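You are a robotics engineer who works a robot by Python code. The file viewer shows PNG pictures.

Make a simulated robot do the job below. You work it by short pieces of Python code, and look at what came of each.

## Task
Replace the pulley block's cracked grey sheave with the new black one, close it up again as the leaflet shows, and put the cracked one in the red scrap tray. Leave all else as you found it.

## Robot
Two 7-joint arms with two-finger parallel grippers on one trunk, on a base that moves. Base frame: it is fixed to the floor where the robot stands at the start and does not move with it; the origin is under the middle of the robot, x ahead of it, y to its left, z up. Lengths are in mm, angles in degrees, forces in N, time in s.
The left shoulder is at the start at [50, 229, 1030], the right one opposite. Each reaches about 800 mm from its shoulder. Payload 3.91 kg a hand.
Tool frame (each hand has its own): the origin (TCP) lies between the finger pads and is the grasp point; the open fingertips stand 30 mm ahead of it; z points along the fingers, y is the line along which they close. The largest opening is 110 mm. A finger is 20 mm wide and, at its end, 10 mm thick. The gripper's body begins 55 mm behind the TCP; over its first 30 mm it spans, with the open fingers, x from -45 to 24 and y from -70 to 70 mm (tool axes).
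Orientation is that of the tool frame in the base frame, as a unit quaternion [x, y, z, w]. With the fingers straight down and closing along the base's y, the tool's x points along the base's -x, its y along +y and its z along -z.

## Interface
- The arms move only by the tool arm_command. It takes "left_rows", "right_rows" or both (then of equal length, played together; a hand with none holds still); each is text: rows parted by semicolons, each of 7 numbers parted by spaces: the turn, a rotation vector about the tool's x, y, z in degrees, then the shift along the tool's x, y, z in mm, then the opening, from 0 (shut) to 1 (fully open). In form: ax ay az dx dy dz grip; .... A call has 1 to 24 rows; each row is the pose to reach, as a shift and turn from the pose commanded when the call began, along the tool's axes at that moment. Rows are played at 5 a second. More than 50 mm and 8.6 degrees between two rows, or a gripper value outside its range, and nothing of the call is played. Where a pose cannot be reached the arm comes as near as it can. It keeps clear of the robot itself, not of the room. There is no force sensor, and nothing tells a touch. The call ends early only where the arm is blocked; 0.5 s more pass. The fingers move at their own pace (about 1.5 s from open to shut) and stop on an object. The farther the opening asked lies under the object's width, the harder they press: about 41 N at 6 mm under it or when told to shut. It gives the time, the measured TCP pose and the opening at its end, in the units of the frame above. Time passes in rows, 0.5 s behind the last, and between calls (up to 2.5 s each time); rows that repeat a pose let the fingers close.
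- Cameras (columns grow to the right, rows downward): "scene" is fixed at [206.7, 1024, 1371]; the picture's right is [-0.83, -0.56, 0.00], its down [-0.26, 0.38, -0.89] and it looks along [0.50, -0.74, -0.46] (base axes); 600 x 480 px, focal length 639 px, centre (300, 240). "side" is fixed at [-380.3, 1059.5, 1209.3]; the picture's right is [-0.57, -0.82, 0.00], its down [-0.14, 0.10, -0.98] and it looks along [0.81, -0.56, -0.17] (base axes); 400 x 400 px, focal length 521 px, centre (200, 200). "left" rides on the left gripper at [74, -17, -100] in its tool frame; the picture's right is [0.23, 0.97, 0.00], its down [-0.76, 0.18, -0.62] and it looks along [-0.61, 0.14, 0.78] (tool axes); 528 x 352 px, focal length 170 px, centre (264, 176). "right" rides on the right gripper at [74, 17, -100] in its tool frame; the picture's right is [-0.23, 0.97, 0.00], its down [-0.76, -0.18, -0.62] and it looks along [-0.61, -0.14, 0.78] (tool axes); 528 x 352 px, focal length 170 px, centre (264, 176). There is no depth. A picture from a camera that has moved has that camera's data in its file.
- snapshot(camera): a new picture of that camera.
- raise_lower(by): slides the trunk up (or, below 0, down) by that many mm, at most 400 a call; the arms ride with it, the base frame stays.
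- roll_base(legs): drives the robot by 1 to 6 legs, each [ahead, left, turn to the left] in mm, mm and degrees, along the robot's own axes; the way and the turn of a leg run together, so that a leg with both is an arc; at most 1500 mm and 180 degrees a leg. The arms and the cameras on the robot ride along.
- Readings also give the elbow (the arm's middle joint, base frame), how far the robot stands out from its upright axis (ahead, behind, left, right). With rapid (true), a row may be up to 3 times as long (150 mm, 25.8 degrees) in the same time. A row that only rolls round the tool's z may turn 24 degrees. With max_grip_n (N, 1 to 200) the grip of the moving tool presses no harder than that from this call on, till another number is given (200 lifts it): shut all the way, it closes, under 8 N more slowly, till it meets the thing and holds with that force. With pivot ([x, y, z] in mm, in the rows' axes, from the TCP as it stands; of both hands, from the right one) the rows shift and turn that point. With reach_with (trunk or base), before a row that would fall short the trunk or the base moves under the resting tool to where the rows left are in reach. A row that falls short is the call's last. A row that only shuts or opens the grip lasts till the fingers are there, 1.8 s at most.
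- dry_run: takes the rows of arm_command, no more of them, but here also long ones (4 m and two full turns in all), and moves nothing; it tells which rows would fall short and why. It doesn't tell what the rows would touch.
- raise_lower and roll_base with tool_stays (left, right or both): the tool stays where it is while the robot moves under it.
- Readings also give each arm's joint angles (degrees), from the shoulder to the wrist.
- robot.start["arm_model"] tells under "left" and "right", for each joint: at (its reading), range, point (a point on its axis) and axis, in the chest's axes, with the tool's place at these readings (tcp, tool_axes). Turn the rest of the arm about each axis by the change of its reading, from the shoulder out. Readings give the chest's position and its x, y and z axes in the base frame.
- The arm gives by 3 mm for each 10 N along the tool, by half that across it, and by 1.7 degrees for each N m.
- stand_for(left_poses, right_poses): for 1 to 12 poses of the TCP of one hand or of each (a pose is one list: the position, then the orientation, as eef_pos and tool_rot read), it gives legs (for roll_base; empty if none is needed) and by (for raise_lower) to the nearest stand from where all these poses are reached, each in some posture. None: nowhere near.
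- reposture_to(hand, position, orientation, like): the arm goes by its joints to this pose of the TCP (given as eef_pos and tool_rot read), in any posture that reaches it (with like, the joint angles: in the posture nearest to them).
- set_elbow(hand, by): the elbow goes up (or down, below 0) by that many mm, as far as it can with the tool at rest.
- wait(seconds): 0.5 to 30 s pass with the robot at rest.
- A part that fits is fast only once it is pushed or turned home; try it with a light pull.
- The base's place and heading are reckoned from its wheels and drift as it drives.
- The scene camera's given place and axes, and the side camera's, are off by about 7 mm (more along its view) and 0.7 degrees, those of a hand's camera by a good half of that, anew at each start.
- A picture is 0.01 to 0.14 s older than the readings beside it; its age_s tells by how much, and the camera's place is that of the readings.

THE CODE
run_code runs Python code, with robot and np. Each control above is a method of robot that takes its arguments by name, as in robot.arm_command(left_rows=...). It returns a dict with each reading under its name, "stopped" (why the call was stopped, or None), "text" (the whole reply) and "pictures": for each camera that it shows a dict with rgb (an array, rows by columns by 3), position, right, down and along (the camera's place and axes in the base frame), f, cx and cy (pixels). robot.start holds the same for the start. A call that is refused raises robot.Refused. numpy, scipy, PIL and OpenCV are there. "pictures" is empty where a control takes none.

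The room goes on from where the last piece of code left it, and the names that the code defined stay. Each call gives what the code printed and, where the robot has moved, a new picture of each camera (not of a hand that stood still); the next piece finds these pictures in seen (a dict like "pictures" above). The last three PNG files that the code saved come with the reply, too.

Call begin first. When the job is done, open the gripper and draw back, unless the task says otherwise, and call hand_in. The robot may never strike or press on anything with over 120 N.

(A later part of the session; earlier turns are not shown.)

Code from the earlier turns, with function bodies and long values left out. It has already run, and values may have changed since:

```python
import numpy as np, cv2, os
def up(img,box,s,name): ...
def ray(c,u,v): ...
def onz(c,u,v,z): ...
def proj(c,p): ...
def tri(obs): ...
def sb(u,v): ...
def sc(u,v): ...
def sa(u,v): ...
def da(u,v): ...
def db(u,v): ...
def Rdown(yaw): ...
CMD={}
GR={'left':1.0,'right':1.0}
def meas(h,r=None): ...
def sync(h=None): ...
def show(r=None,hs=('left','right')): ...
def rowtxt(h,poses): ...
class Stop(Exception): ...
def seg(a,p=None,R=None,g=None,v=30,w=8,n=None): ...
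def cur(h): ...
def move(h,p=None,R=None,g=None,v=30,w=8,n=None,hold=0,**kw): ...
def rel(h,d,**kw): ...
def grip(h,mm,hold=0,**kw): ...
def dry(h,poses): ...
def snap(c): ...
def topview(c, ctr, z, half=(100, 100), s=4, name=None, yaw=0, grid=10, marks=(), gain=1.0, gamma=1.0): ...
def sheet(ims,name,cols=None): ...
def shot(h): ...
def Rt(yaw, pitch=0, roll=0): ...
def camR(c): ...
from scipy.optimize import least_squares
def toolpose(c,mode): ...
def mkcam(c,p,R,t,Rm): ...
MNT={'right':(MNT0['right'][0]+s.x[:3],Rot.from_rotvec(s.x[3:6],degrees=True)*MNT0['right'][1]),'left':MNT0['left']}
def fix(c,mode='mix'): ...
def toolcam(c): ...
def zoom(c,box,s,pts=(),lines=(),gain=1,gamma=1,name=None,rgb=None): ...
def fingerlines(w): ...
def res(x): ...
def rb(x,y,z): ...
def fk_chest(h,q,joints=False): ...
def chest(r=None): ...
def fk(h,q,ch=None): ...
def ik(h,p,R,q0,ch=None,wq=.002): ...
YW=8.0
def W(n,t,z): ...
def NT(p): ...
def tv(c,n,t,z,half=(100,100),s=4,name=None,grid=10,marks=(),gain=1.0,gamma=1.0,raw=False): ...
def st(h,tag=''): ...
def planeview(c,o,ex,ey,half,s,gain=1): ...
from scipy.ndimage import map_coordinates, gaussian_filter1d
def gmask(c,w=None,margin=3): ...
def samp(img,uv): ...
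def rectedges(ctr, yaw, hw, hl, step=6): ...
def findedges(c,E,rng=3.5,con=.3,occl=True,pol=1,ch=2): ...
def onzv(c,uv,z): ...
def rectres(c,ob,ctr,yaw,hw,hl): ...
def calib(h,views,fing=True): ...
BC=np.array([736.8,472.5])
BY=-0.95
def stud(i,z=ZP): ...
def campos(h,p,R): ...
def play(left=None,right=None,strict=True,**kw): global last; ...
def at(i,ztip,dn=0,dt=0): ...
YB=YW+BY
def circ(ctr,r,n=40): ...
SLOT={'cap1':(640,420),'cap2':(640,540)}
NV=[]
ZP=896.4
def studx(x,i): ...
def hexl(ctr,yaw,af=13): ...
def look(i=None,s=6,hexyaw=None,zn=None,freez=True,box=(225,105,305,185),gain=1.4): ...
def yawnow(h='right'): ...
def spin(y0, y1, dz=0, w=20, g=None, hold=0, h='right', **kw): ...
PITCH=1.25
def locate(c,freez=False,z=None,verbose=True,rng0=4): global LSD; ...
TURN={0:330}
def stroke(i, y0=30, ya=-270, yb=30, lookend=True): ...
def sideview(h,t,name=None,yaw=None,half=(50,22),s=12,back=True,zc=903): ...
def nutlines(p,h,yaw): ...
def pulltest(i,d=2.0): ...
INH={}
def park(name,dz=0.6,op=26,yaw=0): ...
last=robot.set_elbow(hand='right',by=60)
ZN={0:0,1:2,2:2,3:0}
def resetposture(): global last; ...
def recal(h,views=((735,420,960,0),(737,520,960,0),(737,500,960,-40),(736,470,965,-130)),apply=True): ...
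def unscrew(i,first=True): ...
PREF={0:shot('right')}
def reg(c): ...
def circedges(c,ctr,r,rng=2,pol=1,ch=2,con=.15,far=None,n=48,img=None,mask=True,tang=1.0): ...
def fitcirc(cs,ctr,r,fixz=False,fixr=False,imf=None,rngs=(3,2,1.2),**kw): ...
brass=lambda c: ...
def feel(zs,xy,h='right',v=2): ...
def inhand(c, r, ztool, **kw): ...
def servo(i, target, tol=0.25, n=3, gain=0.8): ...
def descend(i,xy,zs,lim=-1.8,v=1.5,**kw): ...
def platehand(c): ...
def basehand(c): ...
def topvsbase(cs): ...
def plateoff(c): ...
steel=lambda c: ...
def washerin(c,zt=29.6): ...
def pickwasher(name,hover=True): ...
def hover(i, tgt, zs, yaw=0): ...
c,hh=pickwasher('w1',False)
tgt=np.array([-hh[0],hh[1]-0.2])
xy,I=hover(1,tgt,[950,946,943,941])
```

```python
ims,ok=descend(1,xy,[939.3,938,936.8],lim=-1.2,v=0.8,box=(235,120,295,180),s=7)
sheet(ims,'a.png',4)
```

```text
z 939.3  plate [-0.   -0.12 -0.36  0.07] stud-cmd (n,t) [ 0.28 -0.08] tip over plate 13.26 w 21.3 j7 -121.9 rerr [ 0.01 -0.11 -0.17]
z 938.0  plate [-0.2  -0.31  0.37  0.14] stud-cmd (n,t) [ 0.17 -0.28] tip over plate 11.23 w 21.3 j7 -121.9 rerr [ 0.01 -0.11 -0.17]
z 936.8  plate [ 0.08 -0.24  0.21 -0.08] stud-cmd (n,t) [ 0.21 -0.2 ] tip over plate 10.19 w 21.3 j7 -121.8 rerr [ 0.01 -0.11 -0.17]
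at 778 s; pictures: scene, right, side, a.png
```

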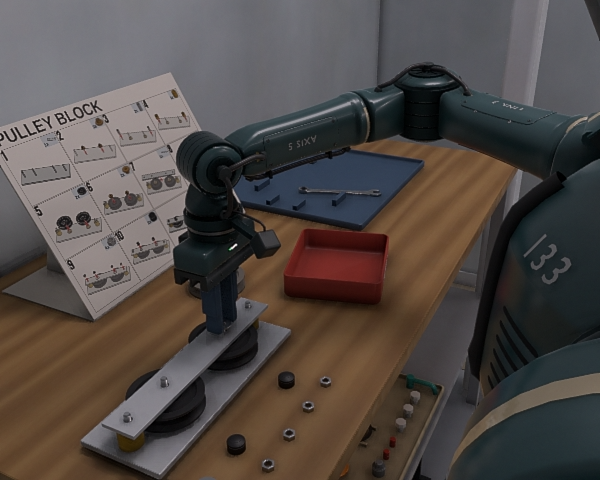

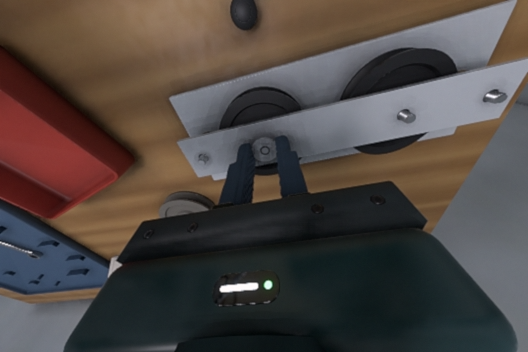

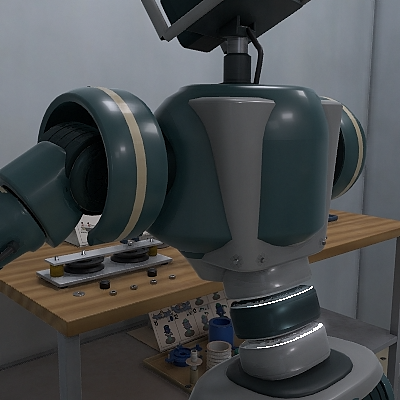

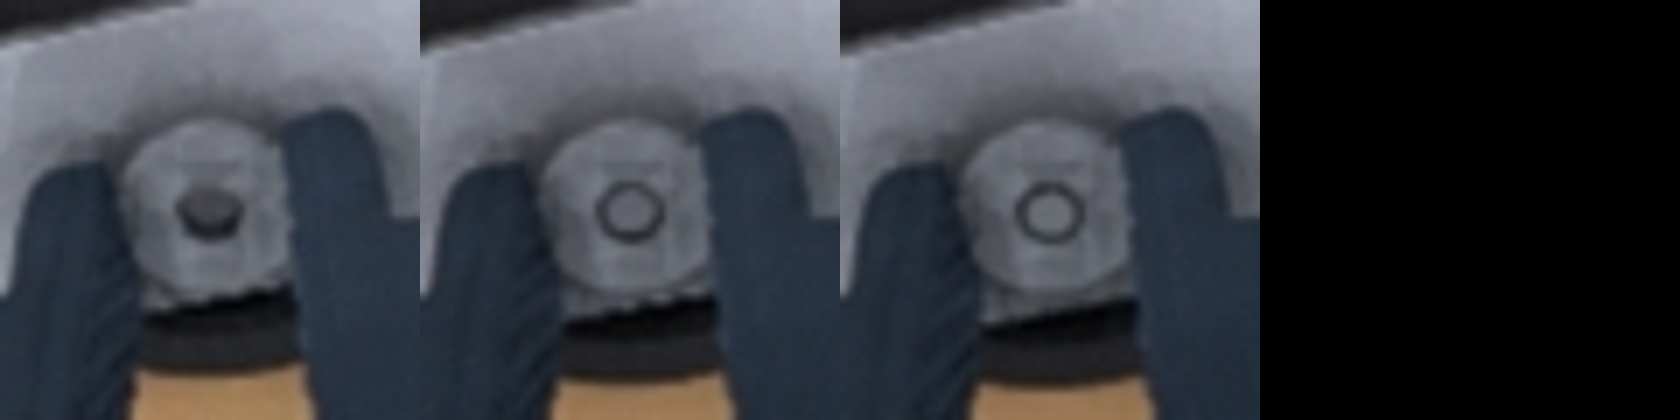

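```python
ims,ok=descend(1,xy,[934,931,928.5,927.6],lim=-1.5,v=1,box=(235,120,295,180),s=7)
if ok:
    grip('right',34,hold=1);c,x,I=look(1,box=(235,120,295,180),s=7);ims.append(I);rel('right',[0,0,15],v=5);rel('right',[0,0,20])
    c,hh=pickwasher('w2');tgt=np.array([-hh[0],hh[1]-0.2])
    xy,I=hover(2,tgt,[950,946,943,941])
    im2,ok=descend(2,xy,[939.3,938,936.8],lim=-1.2,v=0.8,box=(235,120,295,180),s=7);ims+=im2
sheet(ims,'a.png',4)
```

```text
z 934.0  plate [-0.04 -0.39 -0.09 -0.06] stud-cmd (n,t) [ 0.12 -0.35] tip over plate 7.69 w 21.3 j7 -121.8 rerr [ 0.01 -0.11 -0.17]
z 931.0  plate [ 0.05 -0.45 -0.44 -0.03] stud-cmd (n,t) [ 0.24 -0.41] tip over plate 5.04 w 21.3 j7 -121.8 rerr [ 0.01 -0.11 -0.17]
z 928.5  plate [-0.11  0.    0.04  0.06] stud-cmd (n,t) [0.17 0.04] tip over plate 2.06 w 21.3 j7 -121.8 rerr [ 0.01 -0.11 -0.17]
z 927.6  plate [-0.1  -0.46 -0.58  0.05] stud-cmd (n,t) [ 0.17 -0.42] tip over plate 1.78 w 21.3 j7 -121.8 rerr [ 0.01 -0.11 -0.17]
  plate [-0.04 -0.4  -0.58  0.06] stud-cmd (n,t) [ 0.24 -0.36] tip over plate 1.78 w 34.2 j7 -121.8 rerr [ 0.01 -0.11 -0.17]
on bench [-0.54  0.58 12.15 27.  ] [-0.51  0.7   4.16 48.  ]
 cmd [640.54 600.58 879.7 ] meas [640.39 600.42 879.9 ] fkc [ 405.61   41.86 -256.43] rerr [ 0.01 -0.11 -0.17] w 34.3 j7 -93.5 ch 1137.4
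 cmd [640.54 600.58 879.7 ] meas [640.31 600.53 879.9 ] fkc [ 405.61   41.86 -256.43] rerr [ 0.01 -0.11 -0.17] w 21.2 j7 -93.5 ch 1137.4
in hand [ 0.46  0.07  3.92 48.  ]
  plate [ 0.   -0.02  0.56 -0.06] stud-cmd (n,t) [-0.38 -0.16] tip over plate 23.04 w 21.2 j7 -114.3 rerr [ 0.01 -0.11 -0.17]
  plate [-0.01  0.06  0.75 -0.04] stud-cmd (n,t) [-0.43 -0.07] tip over plate 18.85 w 21.2 j7 -114.3 rerr [ 0.01 -0.11 -0.17]
  plate [-0.24  0.14 -0.15 -0.02] stud-cmd (n,t) [-0.67  0.  ] tip over plate 16.75 w 21.2 j7 -114.3 rerr [ 0.01 -0.11 -0.17]
  plate [-0.1   0.02  0.25  0.01] stud-cmd (n,t) [-0.57 -0.12] tip over plate 14.35 w 21.2 j7 -114.3 rerr [ 0.01 -0.11 -0.17]
mean offset [-0.06  0.05]
z 939.3  plate [-0.25  0.21 -0.55 -0.12] stud-cmd (n,t) [-0.53  0.03] tip over plate 13.45 w 21.2 j7 -114.3 rerr [ 0.01 -0.11 -0.17]
z 938.0  plate [-0.28 -0.09  0.43 -0.04] stud-cmd (n,t) [-0.64 -0.28] tip over plate 11.17 w 21.2 j7 -114.3 rerr [ 0.01 -0.11 -0.17]
z 936.8  plate [-0.23 -0.06  0.23 -0.05] stud-cmd (n,t) [-0.57 -0.24] tip over plate 10.17 w 21.2 j7 -114.3 rerr [ 0.01 -0.11 -0.17]
at 801 s; pictures: scene, right, side, a.png
```

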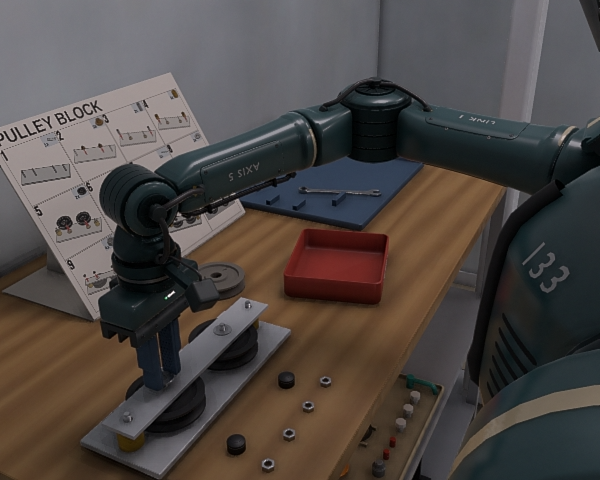

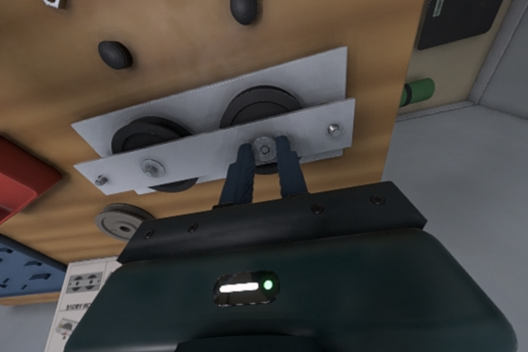

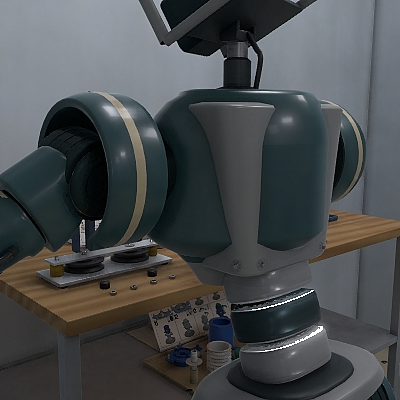

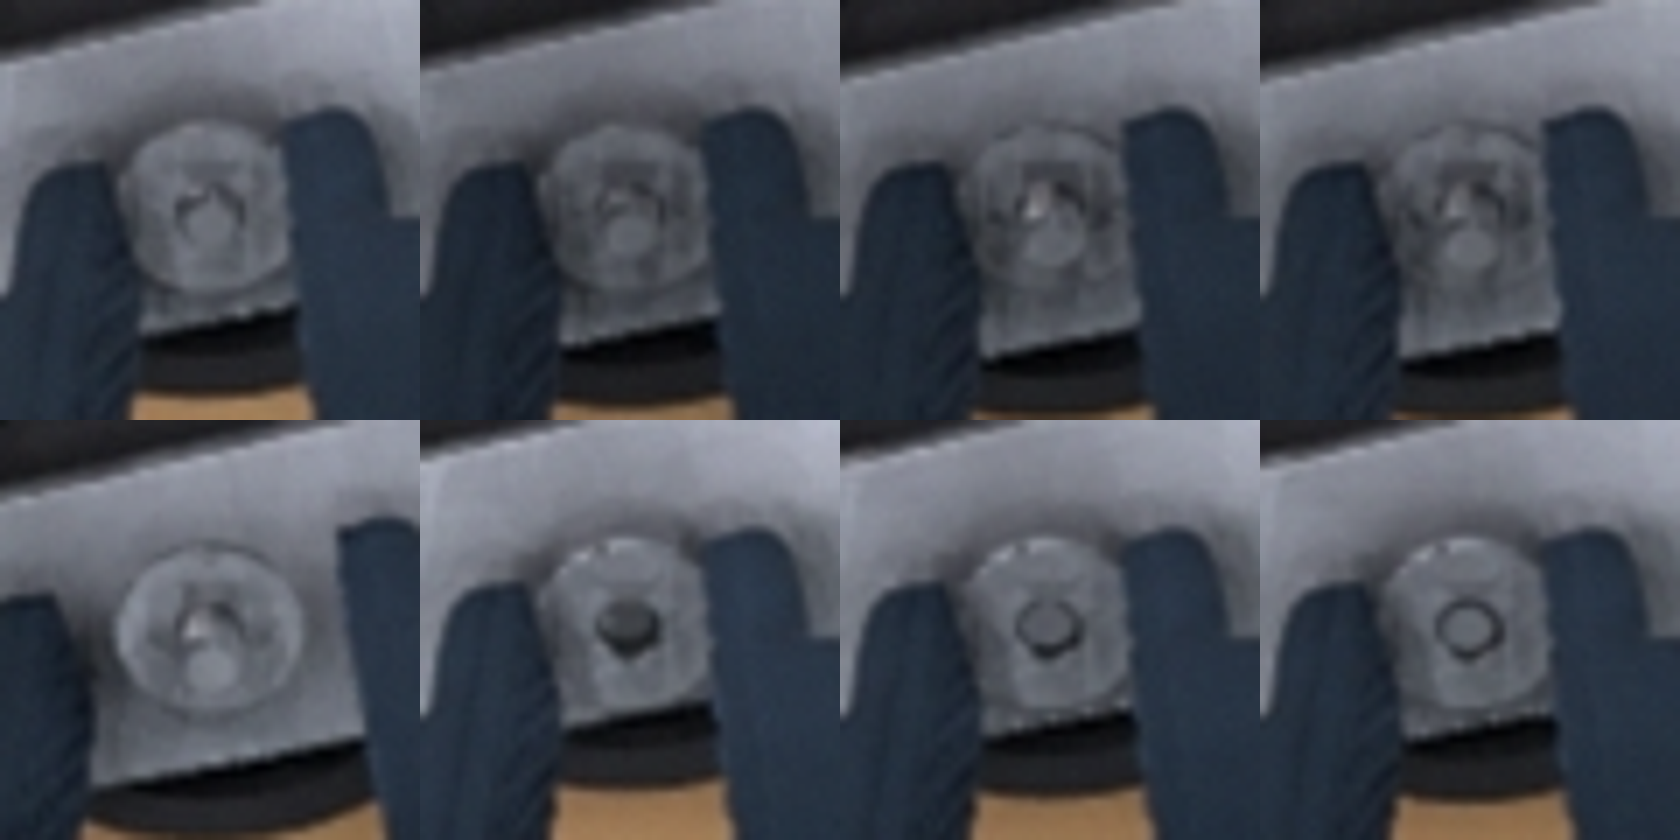

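```python
ims,ok=descend(2,xy,[934,931,928.5,927.6],lim=-1.5,v=1,box=(235,120,295,180),s=7)
grip('right',34,hold=1);c,x,I=look(2,box=(235,120,295,180),s=7);ims=[I];rel('right',[0,0,15],v=5);rel('right',[0,0,20])
def nutin(c,zt,img=steel): return inhand(c,3.9,zt,imf=img,pol=-1,rngs=(2,1.2),mask=False)
def nuthex(c,zt):
    # centre and turn of a nut lying free between the open fingers
    cc=mkcam(c,W(0,0,0),Rt(YW),*MNT['right']);hh=nutin(c,zt);im=tv(cc,-hh[0],hh[1],-zt,10,10,raw=True)[...,2].astype(float)
    a=np.radians(np.arange(0,360,3.));r=np.arange(5,9.5,.1)
    pr=map_coordinates(im,[99.5-10*np.outer(np.cos(a),r),99.5-10*np.outer(np.sin(a),r)],order=1)
    rr=r[np.argmin(gaussian_filter1d(pr,3,order=1,axis=1),1)]
    return hh,np.degrees(np.angle(np.sum(rr*np.exp(6j*a))))/6
for k in range(4): print(nutin(INH['nut%d'%k],25.1))
move('right',W(*SLOT['nut0'],960),Rt(YB),g=26/110);move('right',W(*SLOT['nut0'],888),v=15);move('right',W(*SLOT['nut0'],882.5),v=3,hold=2);c=shot('right');print(nuthex(c,27.1))
ims.append(zoom(c,(235,120,295,180),7,gain=1.4));sheet(ims,'a.png')
```

```text
z 934.0  plate [-0.18  0.1  -0.02  0.01] stud-cmd (n,t) [-0.59 -0.09] tip over plate 7.62 w 21.2 j7 -114.3 rerr [ 0.01 -0.11 -0.17]
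z 931.0  plate [-0.2   0.05 -0.17 -0.07] stud-cmd (n,t) [-0.52 -0.13] tip over plate 4.77 w 21.2 j7 -114.2 rerr [ 0.01 -0.11 -0.17]
z 928.5  plate [-0.22  0.12  0.22 -0.09] stud-cmd (n,t) [-0.53 -0.06] tip over plate 1.88 w 21.2 j7 -114.2 rerr [ 0.01 -0.11 -0.17]
z 927.6  plate [-0.22  0.01 -0.5  -0.1 ] stud-cmd (n,t) [-0.51 -0.17] tip over plate 1.70 w 21.2 j7 -114.2 rerr [ 0.01 -0.11 -0.17]
  plate [-0.13  0.14 -0.54 -0.1 ] stud-cmd (n,t) [-0.42 -0.04] tip over plate 1.74 w 34.3 j7 -114.2 rerr [ 0.01 -0.11 -0.17]
[-0.47  0.04  3.91 48.  ]
[-0.41 -0.06  3.92 47.  ]
[ 0.34  0.06  3.85 45.  ]
[-0.18 -0.12  3.91 45.  ]
(array([-1.5 , -1.21,  3.91, 48.  ]), np.float64(-0.6564423005361743))
at 812 s; pictures: scene, right, side, a.png
```

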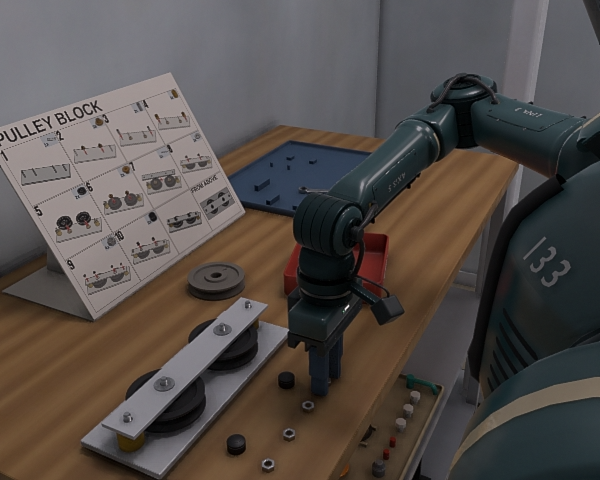

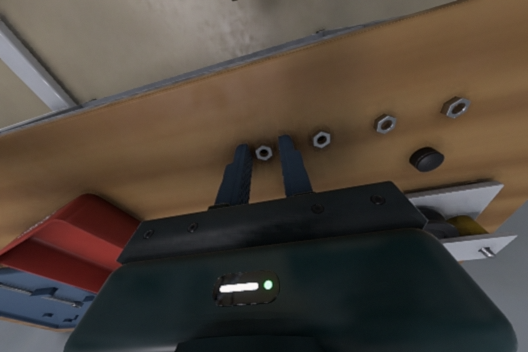

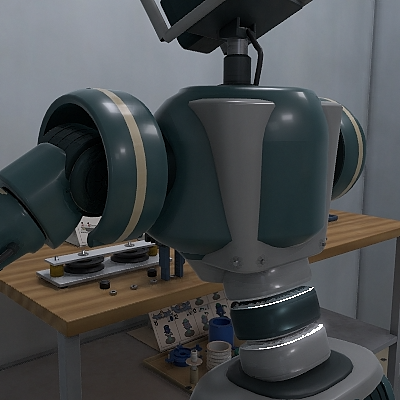

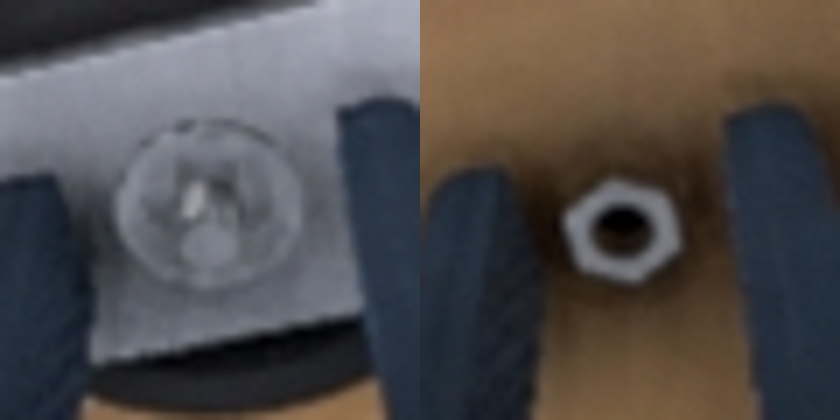

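```python
def picknut(name,hov=True):
    if hov:
        move('right',W(*SLOT[name],960),Rt(YB),g=26/110);move('right',W(*SLOT[name],888),v=15);move('right',W(*SLOT[name],882.5),v=3,hold=2)
    hh,a=nuthex(shot('right'),27.1);print('on bench',hh,a)
    xy=np.array(SLOT[name])+[-hh[0]-0.2,hh[1]]
    move('right',W(*xy,885),Rt(YB+a),v=2);move('right',W(*xy,880.9),v=1.5,hold=2)
    for k in range(3):
        hh,a=nuthex(shot('right'),25.5);print('before grip',hh,a)
        if abs(hh[0]+0.2)<0.4: break
        xy=xy+[-(hh[0]+0.2)*0.6,hh[1]*0.6];move('right',W(*xy,884),v=2);move('right',W(*xy,880.9),v=1.5,hold=2)
    grip('right',0,hold=3);st('right')
    rel('right',[0,0,8],v=2);rel('right',[0,0,12],v=6,hold=1);c=shot('right');hh=nutin(c,25.5);print('in hand',hh)
    rel('right',[0,0,60],v=20);return c,hh
c,hh=picknut('nut0',False)
E0=np.array([hh[0]+0.2,hh[1]])   # nut centre in tool x,y
def axisxy(i,yaw,E): 
    return stud(i)[:2]-NT(Rt(YB+yaw).apply([E[0],E[1],0]))[:2]
tgt=stud(0)[:2]-axisxy(0,30,E0)
xy,I=hover(0,tgt,[948,944,941,938.5],yaw=30)
sheet([zoom(c,(225,105,305,185),6,gain=1.4),I],'a.png')
```

```text
on bench [-1.51 -1.2   3.91 48.  ] -1.3185734026604514
before grip [-0.01  0.44  3.88 48.  ] 0.48253818237988794
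 cmd [596.31 398.8  880.9 ] meas [594.82 399.71 881.2 ] fkc [ 358.98 -158.9  -259.24] rerr [ 0.11  0.01 -0.12] w 12.1 j7 -99.6 ch 1140.4
in hand [ 0.1   0.13  3.8  48.  ]
  plate [ 0.04 -0.04 -0.16  0.06] stud-cmd (n,t) [-0.17 -0.08] tip over plate 21.76 w 12.1 j7 -158.6 rerr [-0.11 -0.04 -0.22]
  plate [ 0.04 -0.05 -0.04  0.11] stud-cmd (n,t) [-0.06 -0.09] tip over plate 17.64 w 12.1 j7 -158.6 rerr [-0.11 -0.04 -0.22]
  plate [ 0.1  -0.08  0.13  0.07] stud-cmd (n,t) [-0.08 -0.12] tip over plate 14.47 w 12.1 j7 -158.6 rerr [-0.11 -0.04 -0.22]
  plate [ 0.16 -0.09 -0.23  0.05] stud-cmd (n,t) [-0.05 -0.13] tip over plate 12.33 w 12.1 j7 -158.6 rerr [-0.11 -0.04 -0.22]
mean offset [ 0.24 -0.07]
at 824 s; pictures: scene, right, side, a.png
```

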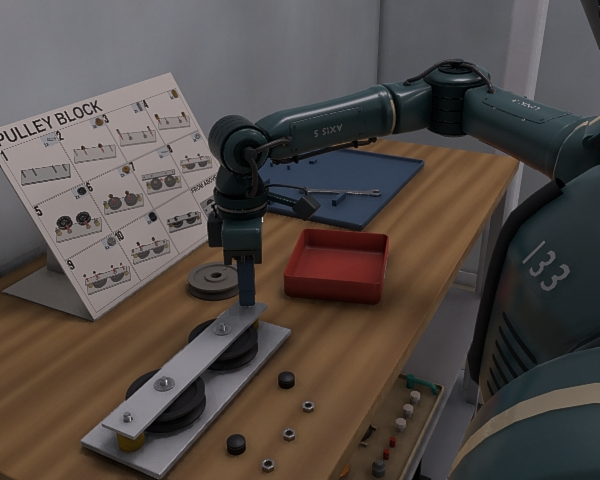

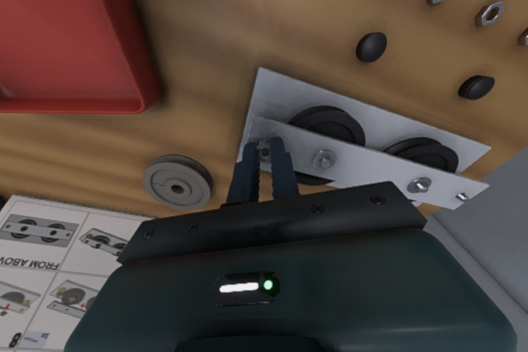

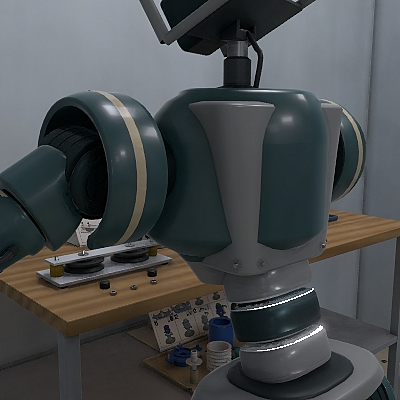

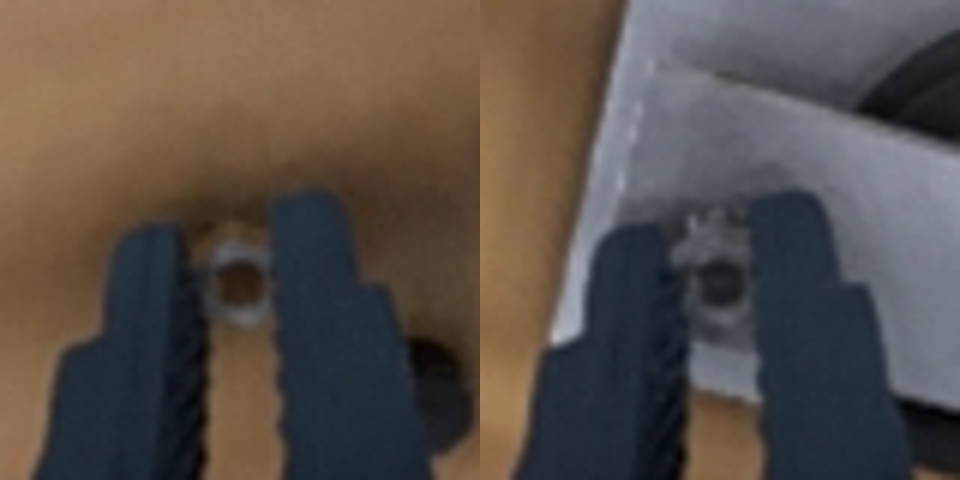

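```python
ims,ok=descend(0,xy,ZP+30+np.array([11,9.8,8.8,7.8,7.0,6.3]),lim=-1.2,v=0.8,box=(235,120,295,180),s=7,gain=1.8)
sheet(ims,'a.png',4)
```

```text
z 937.4  plate [ 0.57 -0.11 -0.09  0.02] stud-cmd (n,t) [ 0.05 -0.07] tip over plate 11.09 w 12.1 j7 -158.6 rerr [-0.11 -0.04 -0.22]
z 936.2  plate [ 0.55 -0.15 -0.03  0.06] stud-cmd (n,t) [ 0.11 -0.12] tip over plate 9.83 w 12.1 j7 -158.6 rerr [-0.11 -0.04 -0.22]
z 935.2  plate [ 0.62 -0.34 -0.28  0.02] stud-cmd (n,t) [ 0.1  -0.31] tip over plate 9.08 w 12.1 j7 -158.6 rerr [-0.04  0.11 -0.22]
z 934.2  plate [ 0.63 -0.34 -1.23  0.02] stud-cmd (n,t) [ 0.11 -0.31] tip over plate 9.03 w 12.1 j7 -158.6 rerr [-0.04  0.11 -0.22]
held up at 935.4323873362777
at 827 s; pictures: scene, right, side, a.png
```

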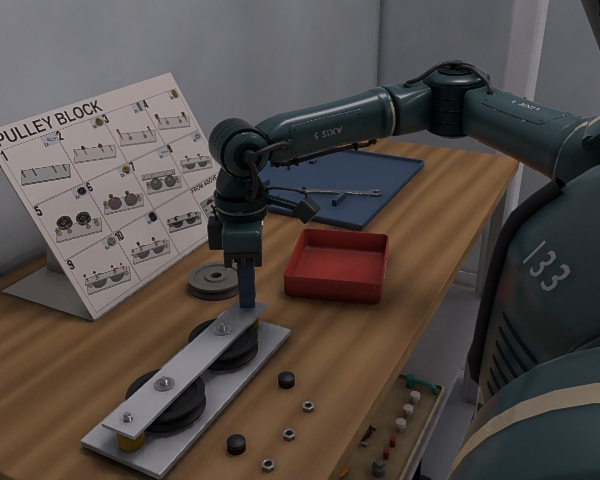

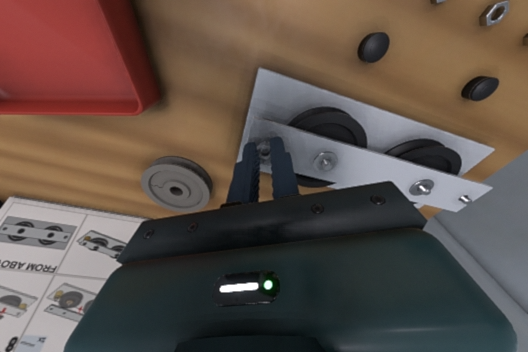

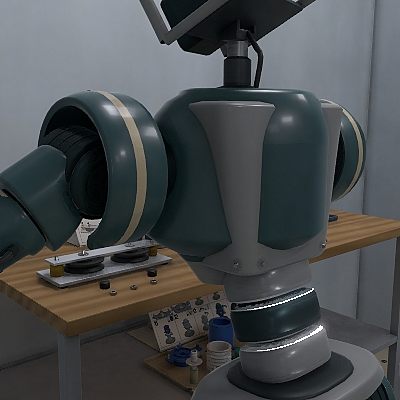

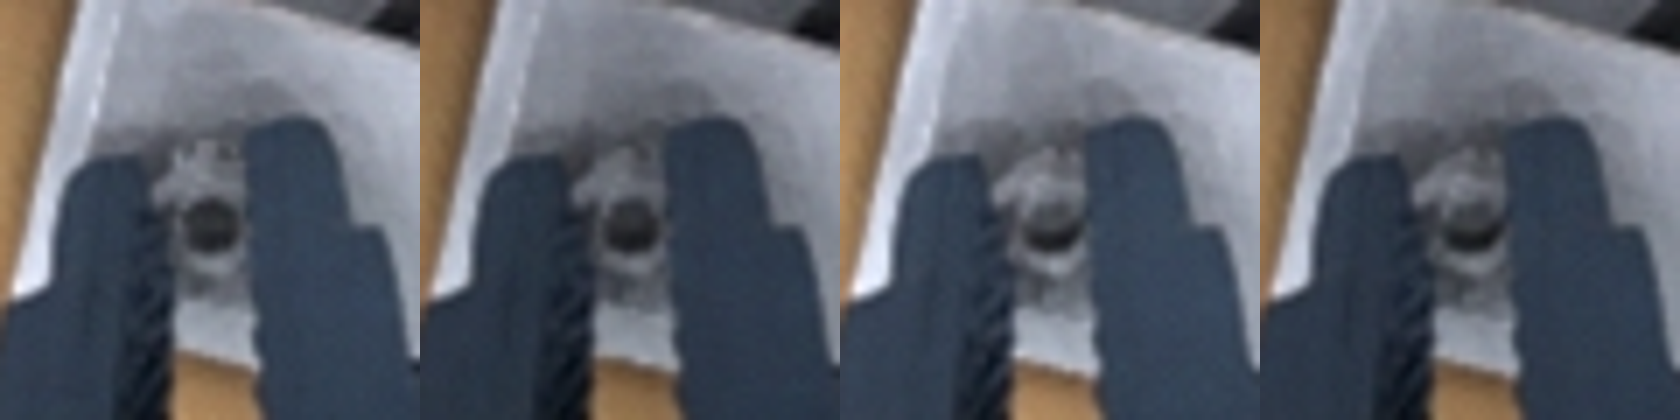

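```python
def spinE(y0,y1,dz=0,E=(0,0),w=15,hold=1,**kw):
    p0=CMD['right'][0].copy();e=np.array([E[0],E[1],0]);c0=p0+Rt(YB+y0).apply(e);n=int(np.ceil(abs(y1-y0)/w));rows=[]
    for k in range(1,n+1):
        R=Rt(YB+y0+(y1-y0)*k/n);rows.append((c0-R.apply(e)+[0,0,dz*k/n],R,GR['right']))
    return play(right=rows+[rows[-1]]*hold,**kw)
ims=[]
for a,b in ((30,-60),(-60,-180),(-180,-270)):
    spinE(a,b,(b-a)/360*PITCH,E0,w=10,hold=2);c,x,I=look(0,box=(235,120,295,180),s=7,gain=1.8);ims.append(I)
TURN[0]=300
rel('right',[0,0,1.2],v=1,hold=1)
held,I=pulltest(0);ims.append(I)
sheet(ims,'a.png',4)
```

```text
plate [ 0.47 -0.99 -1.54  0.08] stud-cmd (n,t) [ 0.37 -0.6 ] tip over plate 9.02 w 12.1 j7 -68.5 rerr [ 0.15 -0.2  -0.18]
  plate [ 0.04 -0.16 -0.23  0.11] stud-cmd (n,t) [ 0.34 -0.23] tip over plate 7.30 w 12.1 j7 51.5 rerr [ 0.02 -0.34 -0.28]
  plate [ 0.53  0.22 -1.12 -0.08] stud-cmd (n,t) [-0.01 -0.01] tip over plate 7.87 w 12.1 j7 141.4 rerr [-0.23 -0.26 -0.24]
  plate [ 0.57  0.24  0.05 -0.09] stud-cmd (n,t) [-0.01  0.01] tip over plate 7.91 w 12.1 j7 141.4 rerr [-0.23 -0.26 -0.08]
  plate [0.42 0.1  1.95 0.02] stud-cmd (n,t) [ 0.09 -0.13] tip over plate 8.00 w 12.1 j7 141.3 rerr [-0.31 -0.18 -0.08]
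PULL: plate dz 1.91 -> held
at 837 s; pictures: scene, right, side, a.png
```

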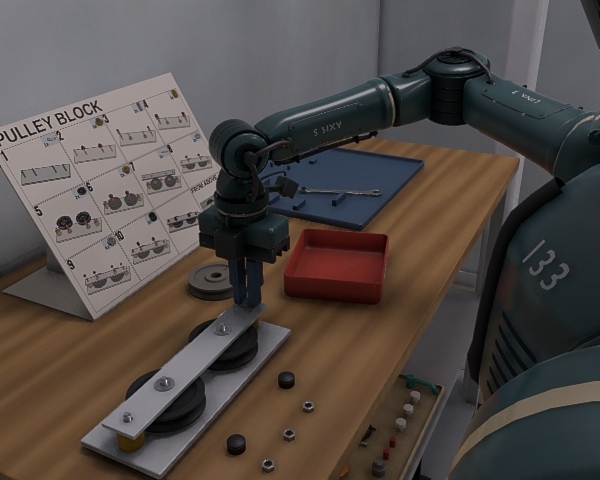

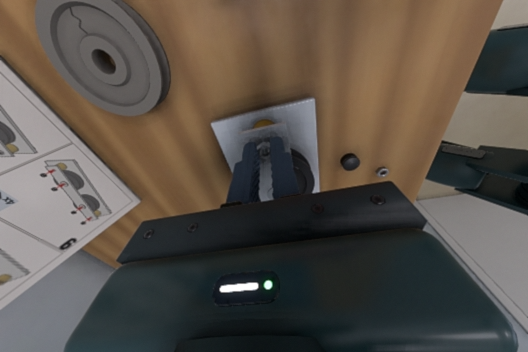

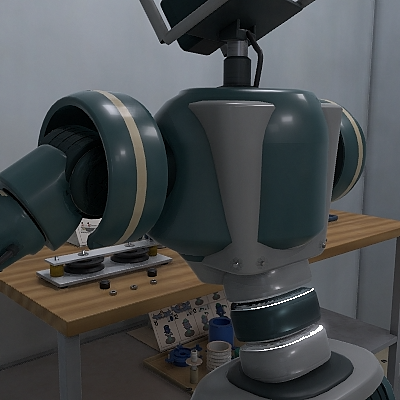

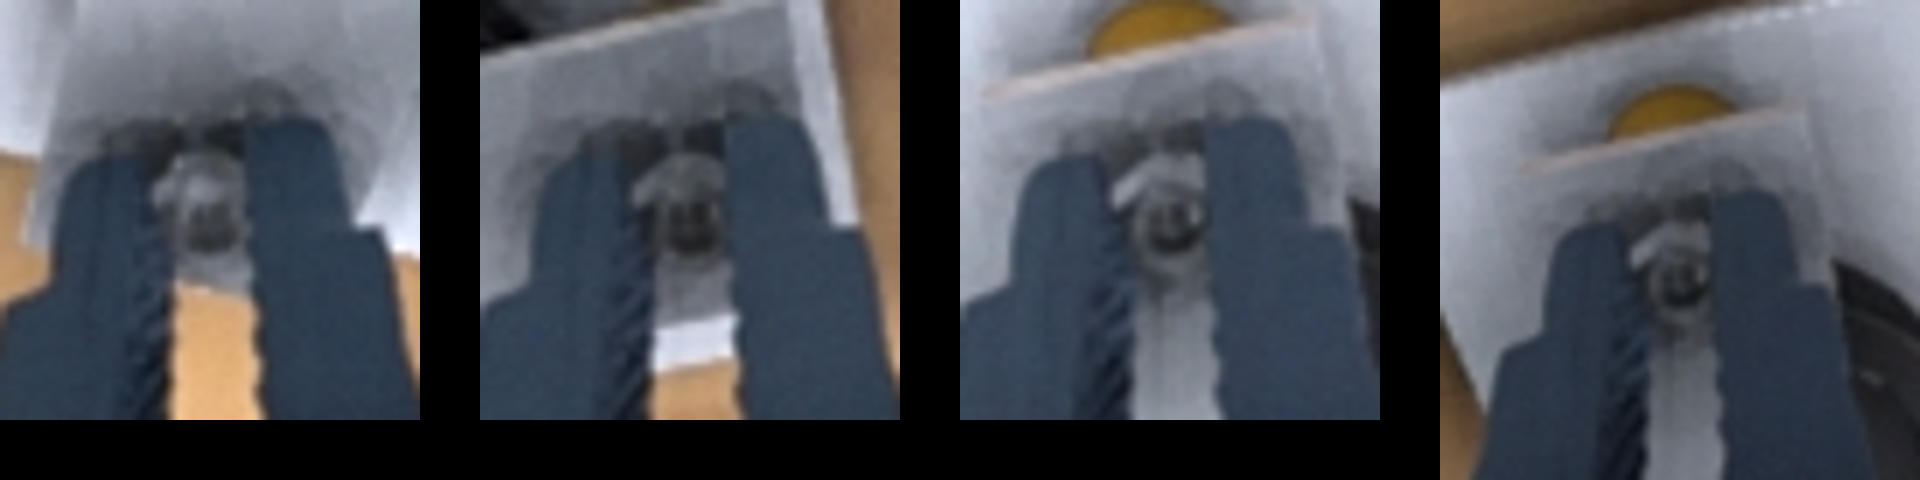

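```python
def instroke(i,deg=300,y0=-270):
    grip('right',24,hold=1);spin(y0,30,w=23.5,hold=1);c,x,I=look(i,box=(235,120,295,180),s=7)
    grip('right',0,hold=2);w0=last['right_grip_width']
    spin(30,30-deg,-deg/360*PITCH,w=18,hold=1);TURN[i]+=deg;print('turn',TURN[i],'w',w0,last['right_grip_width']);c,x,_=look(i)
    return I,x
z=CMD['right'][0][2];grip('right',24,hold=1);move('right',W(*(stud(0)[:2]+[0.3,-0.1]),z),hold=1)
ims=[]
for k in range(4):
    I,x=instroke(0);ims.append(I)
    if abs(x[3]-BY)>1.5 or last['right_grip_width']>12.8: print('stop');break
sheet(ims,'a.png',4)
```

```text
plate [ 0.01 -0.53 -0.08  0.18] stud-cmd (n,t) [ 0.1  -0.43] tip over plate 8.04 w 24.1 j7 -158.5 rerr [ 0.07 -0.22 -0.11]
turn 600 w 11.9 11.9
  plate [ 1.04  0.12 -0.73 -0.32] stud-cmd (n,t) [0.05 0.24] tip over plate 7.64 w 11.9 j7 141.4 rerr [-0.24 -0.1  -0.24]
  plate [ 0.2  -0.44 -0.99  0.07] stud-cmd (n,t) [ 0.06 -0.34] tip over plate 7.90 w 24.1 j7 -158.4 rerr [-0.14 -0.29  0.04]
turn 900 w 12.0 12.0
  plate [ 1.03 -0.18 -0.81 -0.27] stud-cmd (n,t) [ 0.14 -0.07] tip over plate 6.68 w 12.0 j7 141.7 rerr [ 0.   0.  -0.4]
  plate [-0.14  0.07  0.1   0.29] stud-cmd (n,t) [0.18 0.17] tip over plate 5.78 w 23.9 j7 -158.7 rerr [-0.18  0.18  0.04]
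turn 1200 w 12.1 12.1
  plate [ 1.08  0.05 -0.43 -0.27] stud-cmd (n,t) [0.19 0.16] tip over plate 5.27 w 12.1 j7 141.4 rerr [-0.23 -0.26 -0.24]
  plate [-0.35 -0.46 -0.85  0.61] stud-cmd (n,t) [ 0.65 -0.37] tip over plate 5.69 w 24.1 j7 -158.6 rerr [ 0.07 -0.22 -0.07]
turn 1500 w 11.8 11.8
  plate [ 0.56 -0.01 -0.82 -0.05] stud-cmd (n,t) [0.16 0.09] tip over plate 4.62 w 11.8 j7 141.0 rerr [ 0.17 -0.15 -0.24]
at 873 s; pictures: scene, right, side, a.png
```

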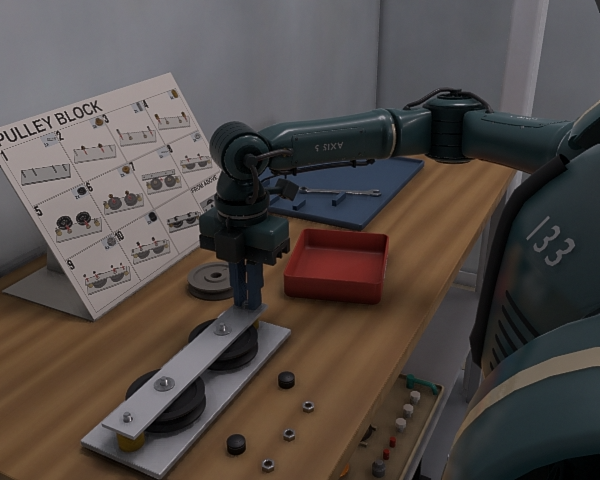

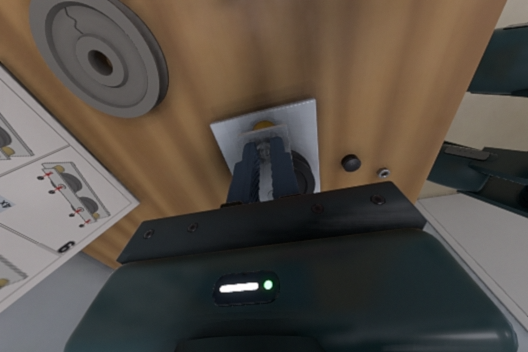

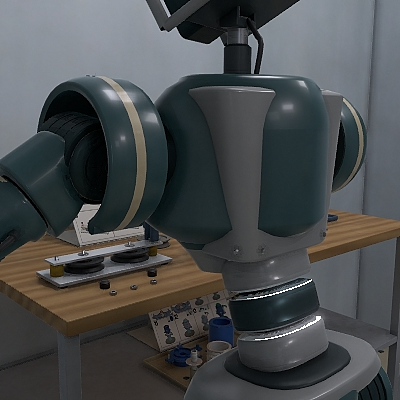

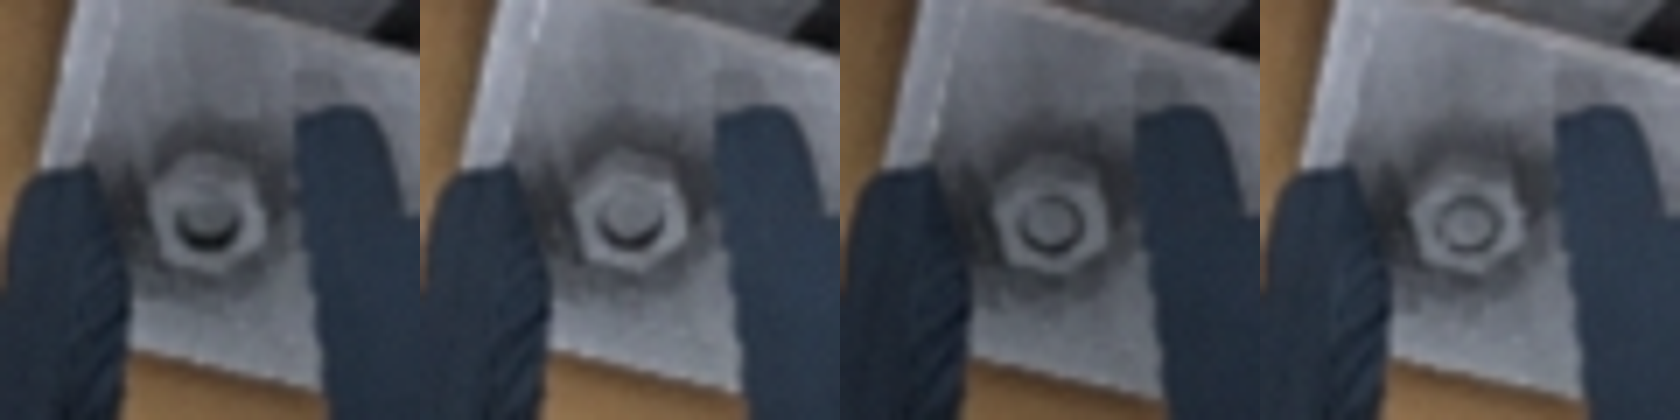

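```python
def qlook(i):
    c=fix(shot('right'));x=locate(c,True,verbose=False);return c,x
def finish(i,y0=-270,step=25,N=15,maxs=3):
    for s_ in range(maxs):
        grip('right',24,hold=1);spin(y0,30,w=23.5,hold=1);c,x,I=look(i,box=(235,120,295,180),s=7);ims=[I]
        grip('right',0,hold=6,max_grip_n=N);w0=last['right_grip_width'];y=30;log=[]
        while y>-270+1e-6:
            spin(y,y-step,-step/360*PITCH,w=13,hold=1);y-=step;TURN[i]+=step;c,x=qlook(i);w=last['right_grip_width']
            re=(meas('right')[1]*CMD['right'][1].inv()).as_rotvec(degrees=True)[2];log.append('%d: w%.1f b%.1f r%.1f'%(TURN[i],w,x[3]-BY,re))
            if w>w0+0.5 or x[3]-BY<-1.5:
                print(w0,log);return y,ims+[zoom(c,(235,120,295,180),7,gain=1.6)]
        print(w0,log);y0=y
    return None,ims
y,ims=finish(0);print(y)
grip('right',24,hold=2,max_grip_n=200);c,x,I=look(0,box=(235,120,295,180),s=7);sheet(ims+[I],'a.png')
```

```text
plate [ 0.08 -0.24 -0.08  0.27] stud-cmd (n,t) [ 0.35 -0.15] tip over plate 3.87 w 24.1 j7 -158.8 rerr [ 0.07  0.15 -0.07]
12.5 ['1525: w12.5 b-0.4 r-0.1', '1550: w12.5 b-0.2 r-0.3', '1575: w12.5 b-0.6 r-0.1', '1600: w12.5 b-0.5 r-0.3', '1625: w12.5 b-1.0 r-0.2', '1650: w12.5 b-0.4 r-0.5', '1675: w12.5 b-0.6 r-0.6', '1700: w12.5 b0.1 r-0.3', '1725: w12.5 b-0.0 r-0.2', '1750: w12.5 b-1.1 r-0.3', '1775: w12.5 b-0.4 r-0.2', '1800: w13.0 b-0.9 r0.2']
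  plate [-0.87 -0.36 -0.64  0.83] stud-cmd (n,t) [ 0.62 -0.27] tip over plate 3.39 w 24.1 j7 -158.9 rerr [0.22 0.07 0.04]
12.9 ['1825: w14.1 b-0.4 r-0.1']
5
  plate [ 0.72 -0.16 -0.64  0.06] stud-cmd (n,t) [ 0.54 -0.06] tip over plate 3.30 w 24.0 j7 -133.9 rerr [ 0.13 -0.1  -0.12]
at 897 s; pictures: scene, right, side, a.png
```

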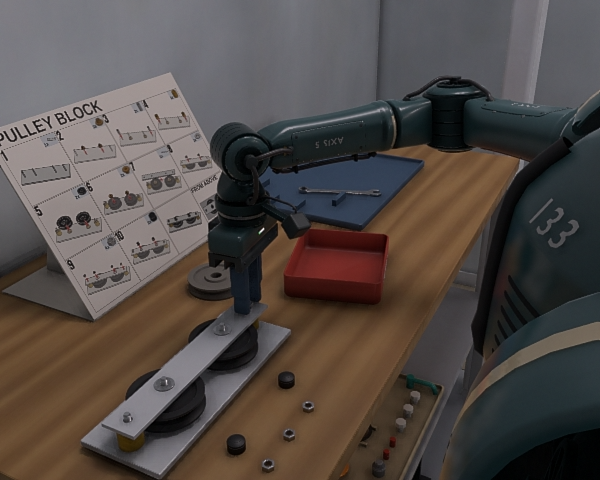

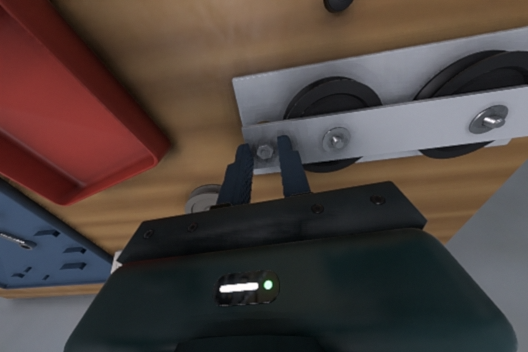

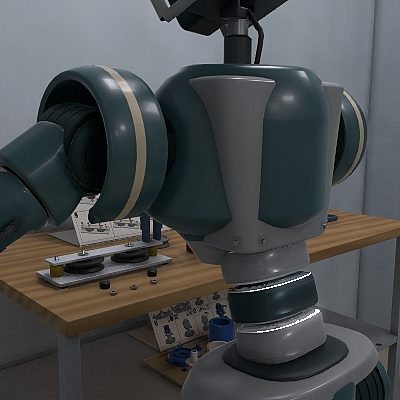

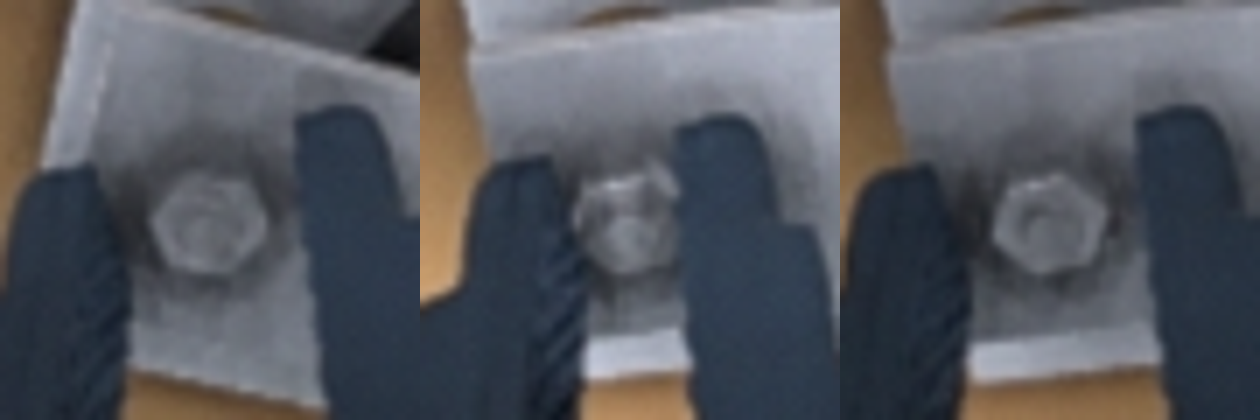

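```python
def hexangle(c,i,x,ztop,show_=False):
    # turn of the nut's flats relative to the block (mod 60), from a top view
    p=studx(x,i);im=tv(c,p[0],p[1],p[2]+ztop,11,10,raw=True).astype(float).mean(2)
    a=np.radians(np.arange(0,360,3.));best=[]
    gy,gx=np.gradient(cv2.GaussianBlur(im,(0,0),3));yy,xx=np.mgrid[:220,:220];r=np.hypot(yy-109.5,xx-109.5)/10
    m=(r>5.6)&(r<7.9);th=np.arctan2(-gx,-gy)[m];wg=np.hypot(gx,gy)[m]**2
    z=np.sum(wg*np.exp(6j*th))/wg.sum();ang=(np.degrees(np.angle(z))/6-30-BY+30)%60-30
    return ang,abs(z)
def snug(i,y,steps=(5,10,15,20,25),N=200):
    grip('right',0,hold=4,max_grip_n=N);w0=last['right_grip_width'];log=[];yy=y
    for d in steps:
        spin(yy,y-d,0,w=2.5,hold=2);yy=y-d;c,x=qlook(i);w=last['right_grip_width']
        re=(meas('right')[1]*CMD['right'][1].inv()).as_rotvec(degrees=True)[2];log.append('%d: w%.1f b%.1f r%.1f'%(d,w,x[3]-BY,re))
        if w>w0+1.3 or x[3]-BY<-2.5: break
    print(w0,log);grip('right',24,hold=2);return yy
print(hexangle(c,0,x,6.5));print([hexangle(c_,i,locate(c_,True,verbose=False),6.5+ZN[i]) for i,c_ in NV])
spin(5,-25,hold=1);c,x,I0=look(0,box=(235,120,295,180),s=7);print(hexangle(c,0,x,6.5))
y=snug(0,-25);spin(y,-25,hold=1);c,x,I1=look(0,box=(235,120,295,180),s=7);print(hexangle(c,0,x,6.5))
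sheet([I0,I1],'a.png')
```

```text
(np.float64(-21.538710628511485), np.float64(0.45511100197118703))
[(np.float64(-1.1834720077960696), np.float64(0.45233272821288995)), (np.float64(-1.4776022164904532), np.float64(0.3617347948158663)), (np.float64(-0.1457883030046503), np.float64(0.36954044358125815)), (np.float64(1.5344257694238195), np.float64(0.4829095812468394))]
  plate [ 1.85  0.12 -0.55 -0.34] stud-cmd (n,t) [0.83 0.23] tip over plate 3.21 w 24.0 j7 -103.8 rerr [ 0.1  -0.13 -0.35]
(np.float64(-24.339111260115864), np.float64(0.5416522313460724))
12.3 ['5: w12.3 b0.0 r-0.1', '10: w12.3 b-0.0 r0.3', '15: w12.3 b0.0 r0.2', '20: w12.3 b-0.1 r0.1', '25: w12.3 b0.1 r0.2']
  plate [-0.09 -0.32  0.07  0.39] stud-cmd (n,t) [ 0.45 -0.23] tip over plate 2.59 w 23.8 j7 -103.9 rerr [-0.13 -0.1   0.12]
(np.float64(13.70028721261508), np.float64(0.48628704235926956))
at 906 s; pictures: scene, right, side, a.png
```

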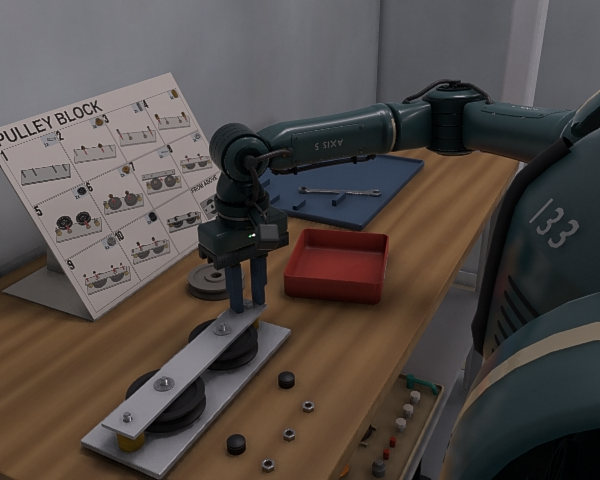

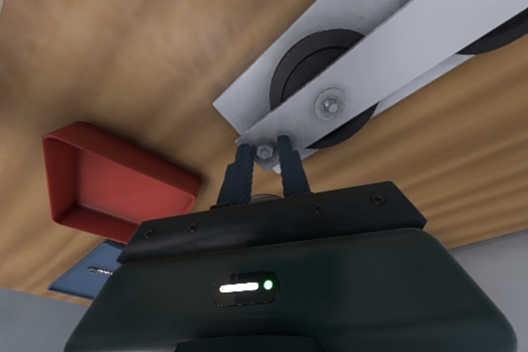

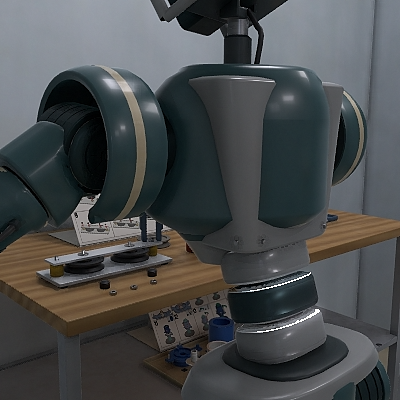

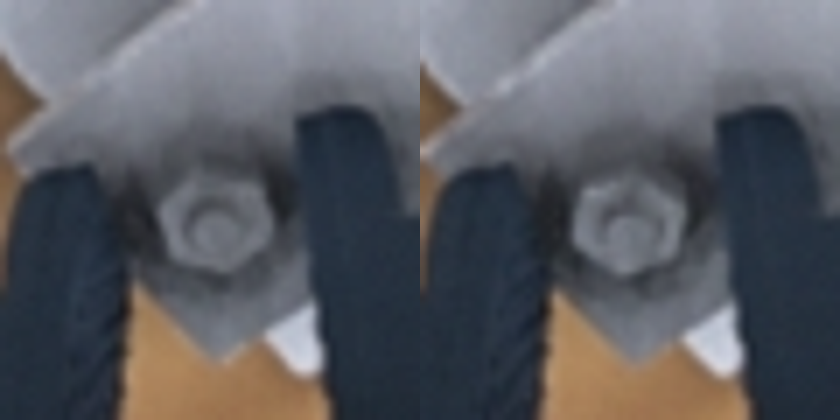

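```python
spin(-25,14,hold=1)
y=snug(0,14,steps=range(5,125,5));spin(y,-25,hold=1);c,x,I1=look(0,box=(235,120,295,180),s=7);print(y,hexangle(c,0,x,6.5))
sheet([I1],'a.png')
```

```text
12.0 ['5: w12.0 b0.0 r0.4', '10: w12.0 b0.1 r0.3', '15: w12.0 b0.1 r0.3', '20: w12.0 b0.0 r0.3', '25: w12.1 b0.1 r0.4', '30: w12.1 b0.1 r0.6', '35: w12.1 b0.1 r0.3', '40: w12.1 b0.2 r0.5', '45: w12.3 b0.2 r0.4', '50: w12.4 b0.2 r0.6', '55: w12.6 b0.1 r0.3', '60: w13.1 b0.1 r0.4', '65: w13.2 b0.0 r0.4', '70: w13.8 b-0.1 r0.0']
  plate [0.29 1.01 0.43 0.43] stud-cmd (n,t) [0.92 1.1 ] tip over plate 2.24 w 23.7 j7 -104.1 rerr [-0.11  0.02  0.  ]
-56 (np.float64(-28.863868861010957), np.float64(0.5462938545287637))
at 922 s; pictures: scene, side, a.png
```

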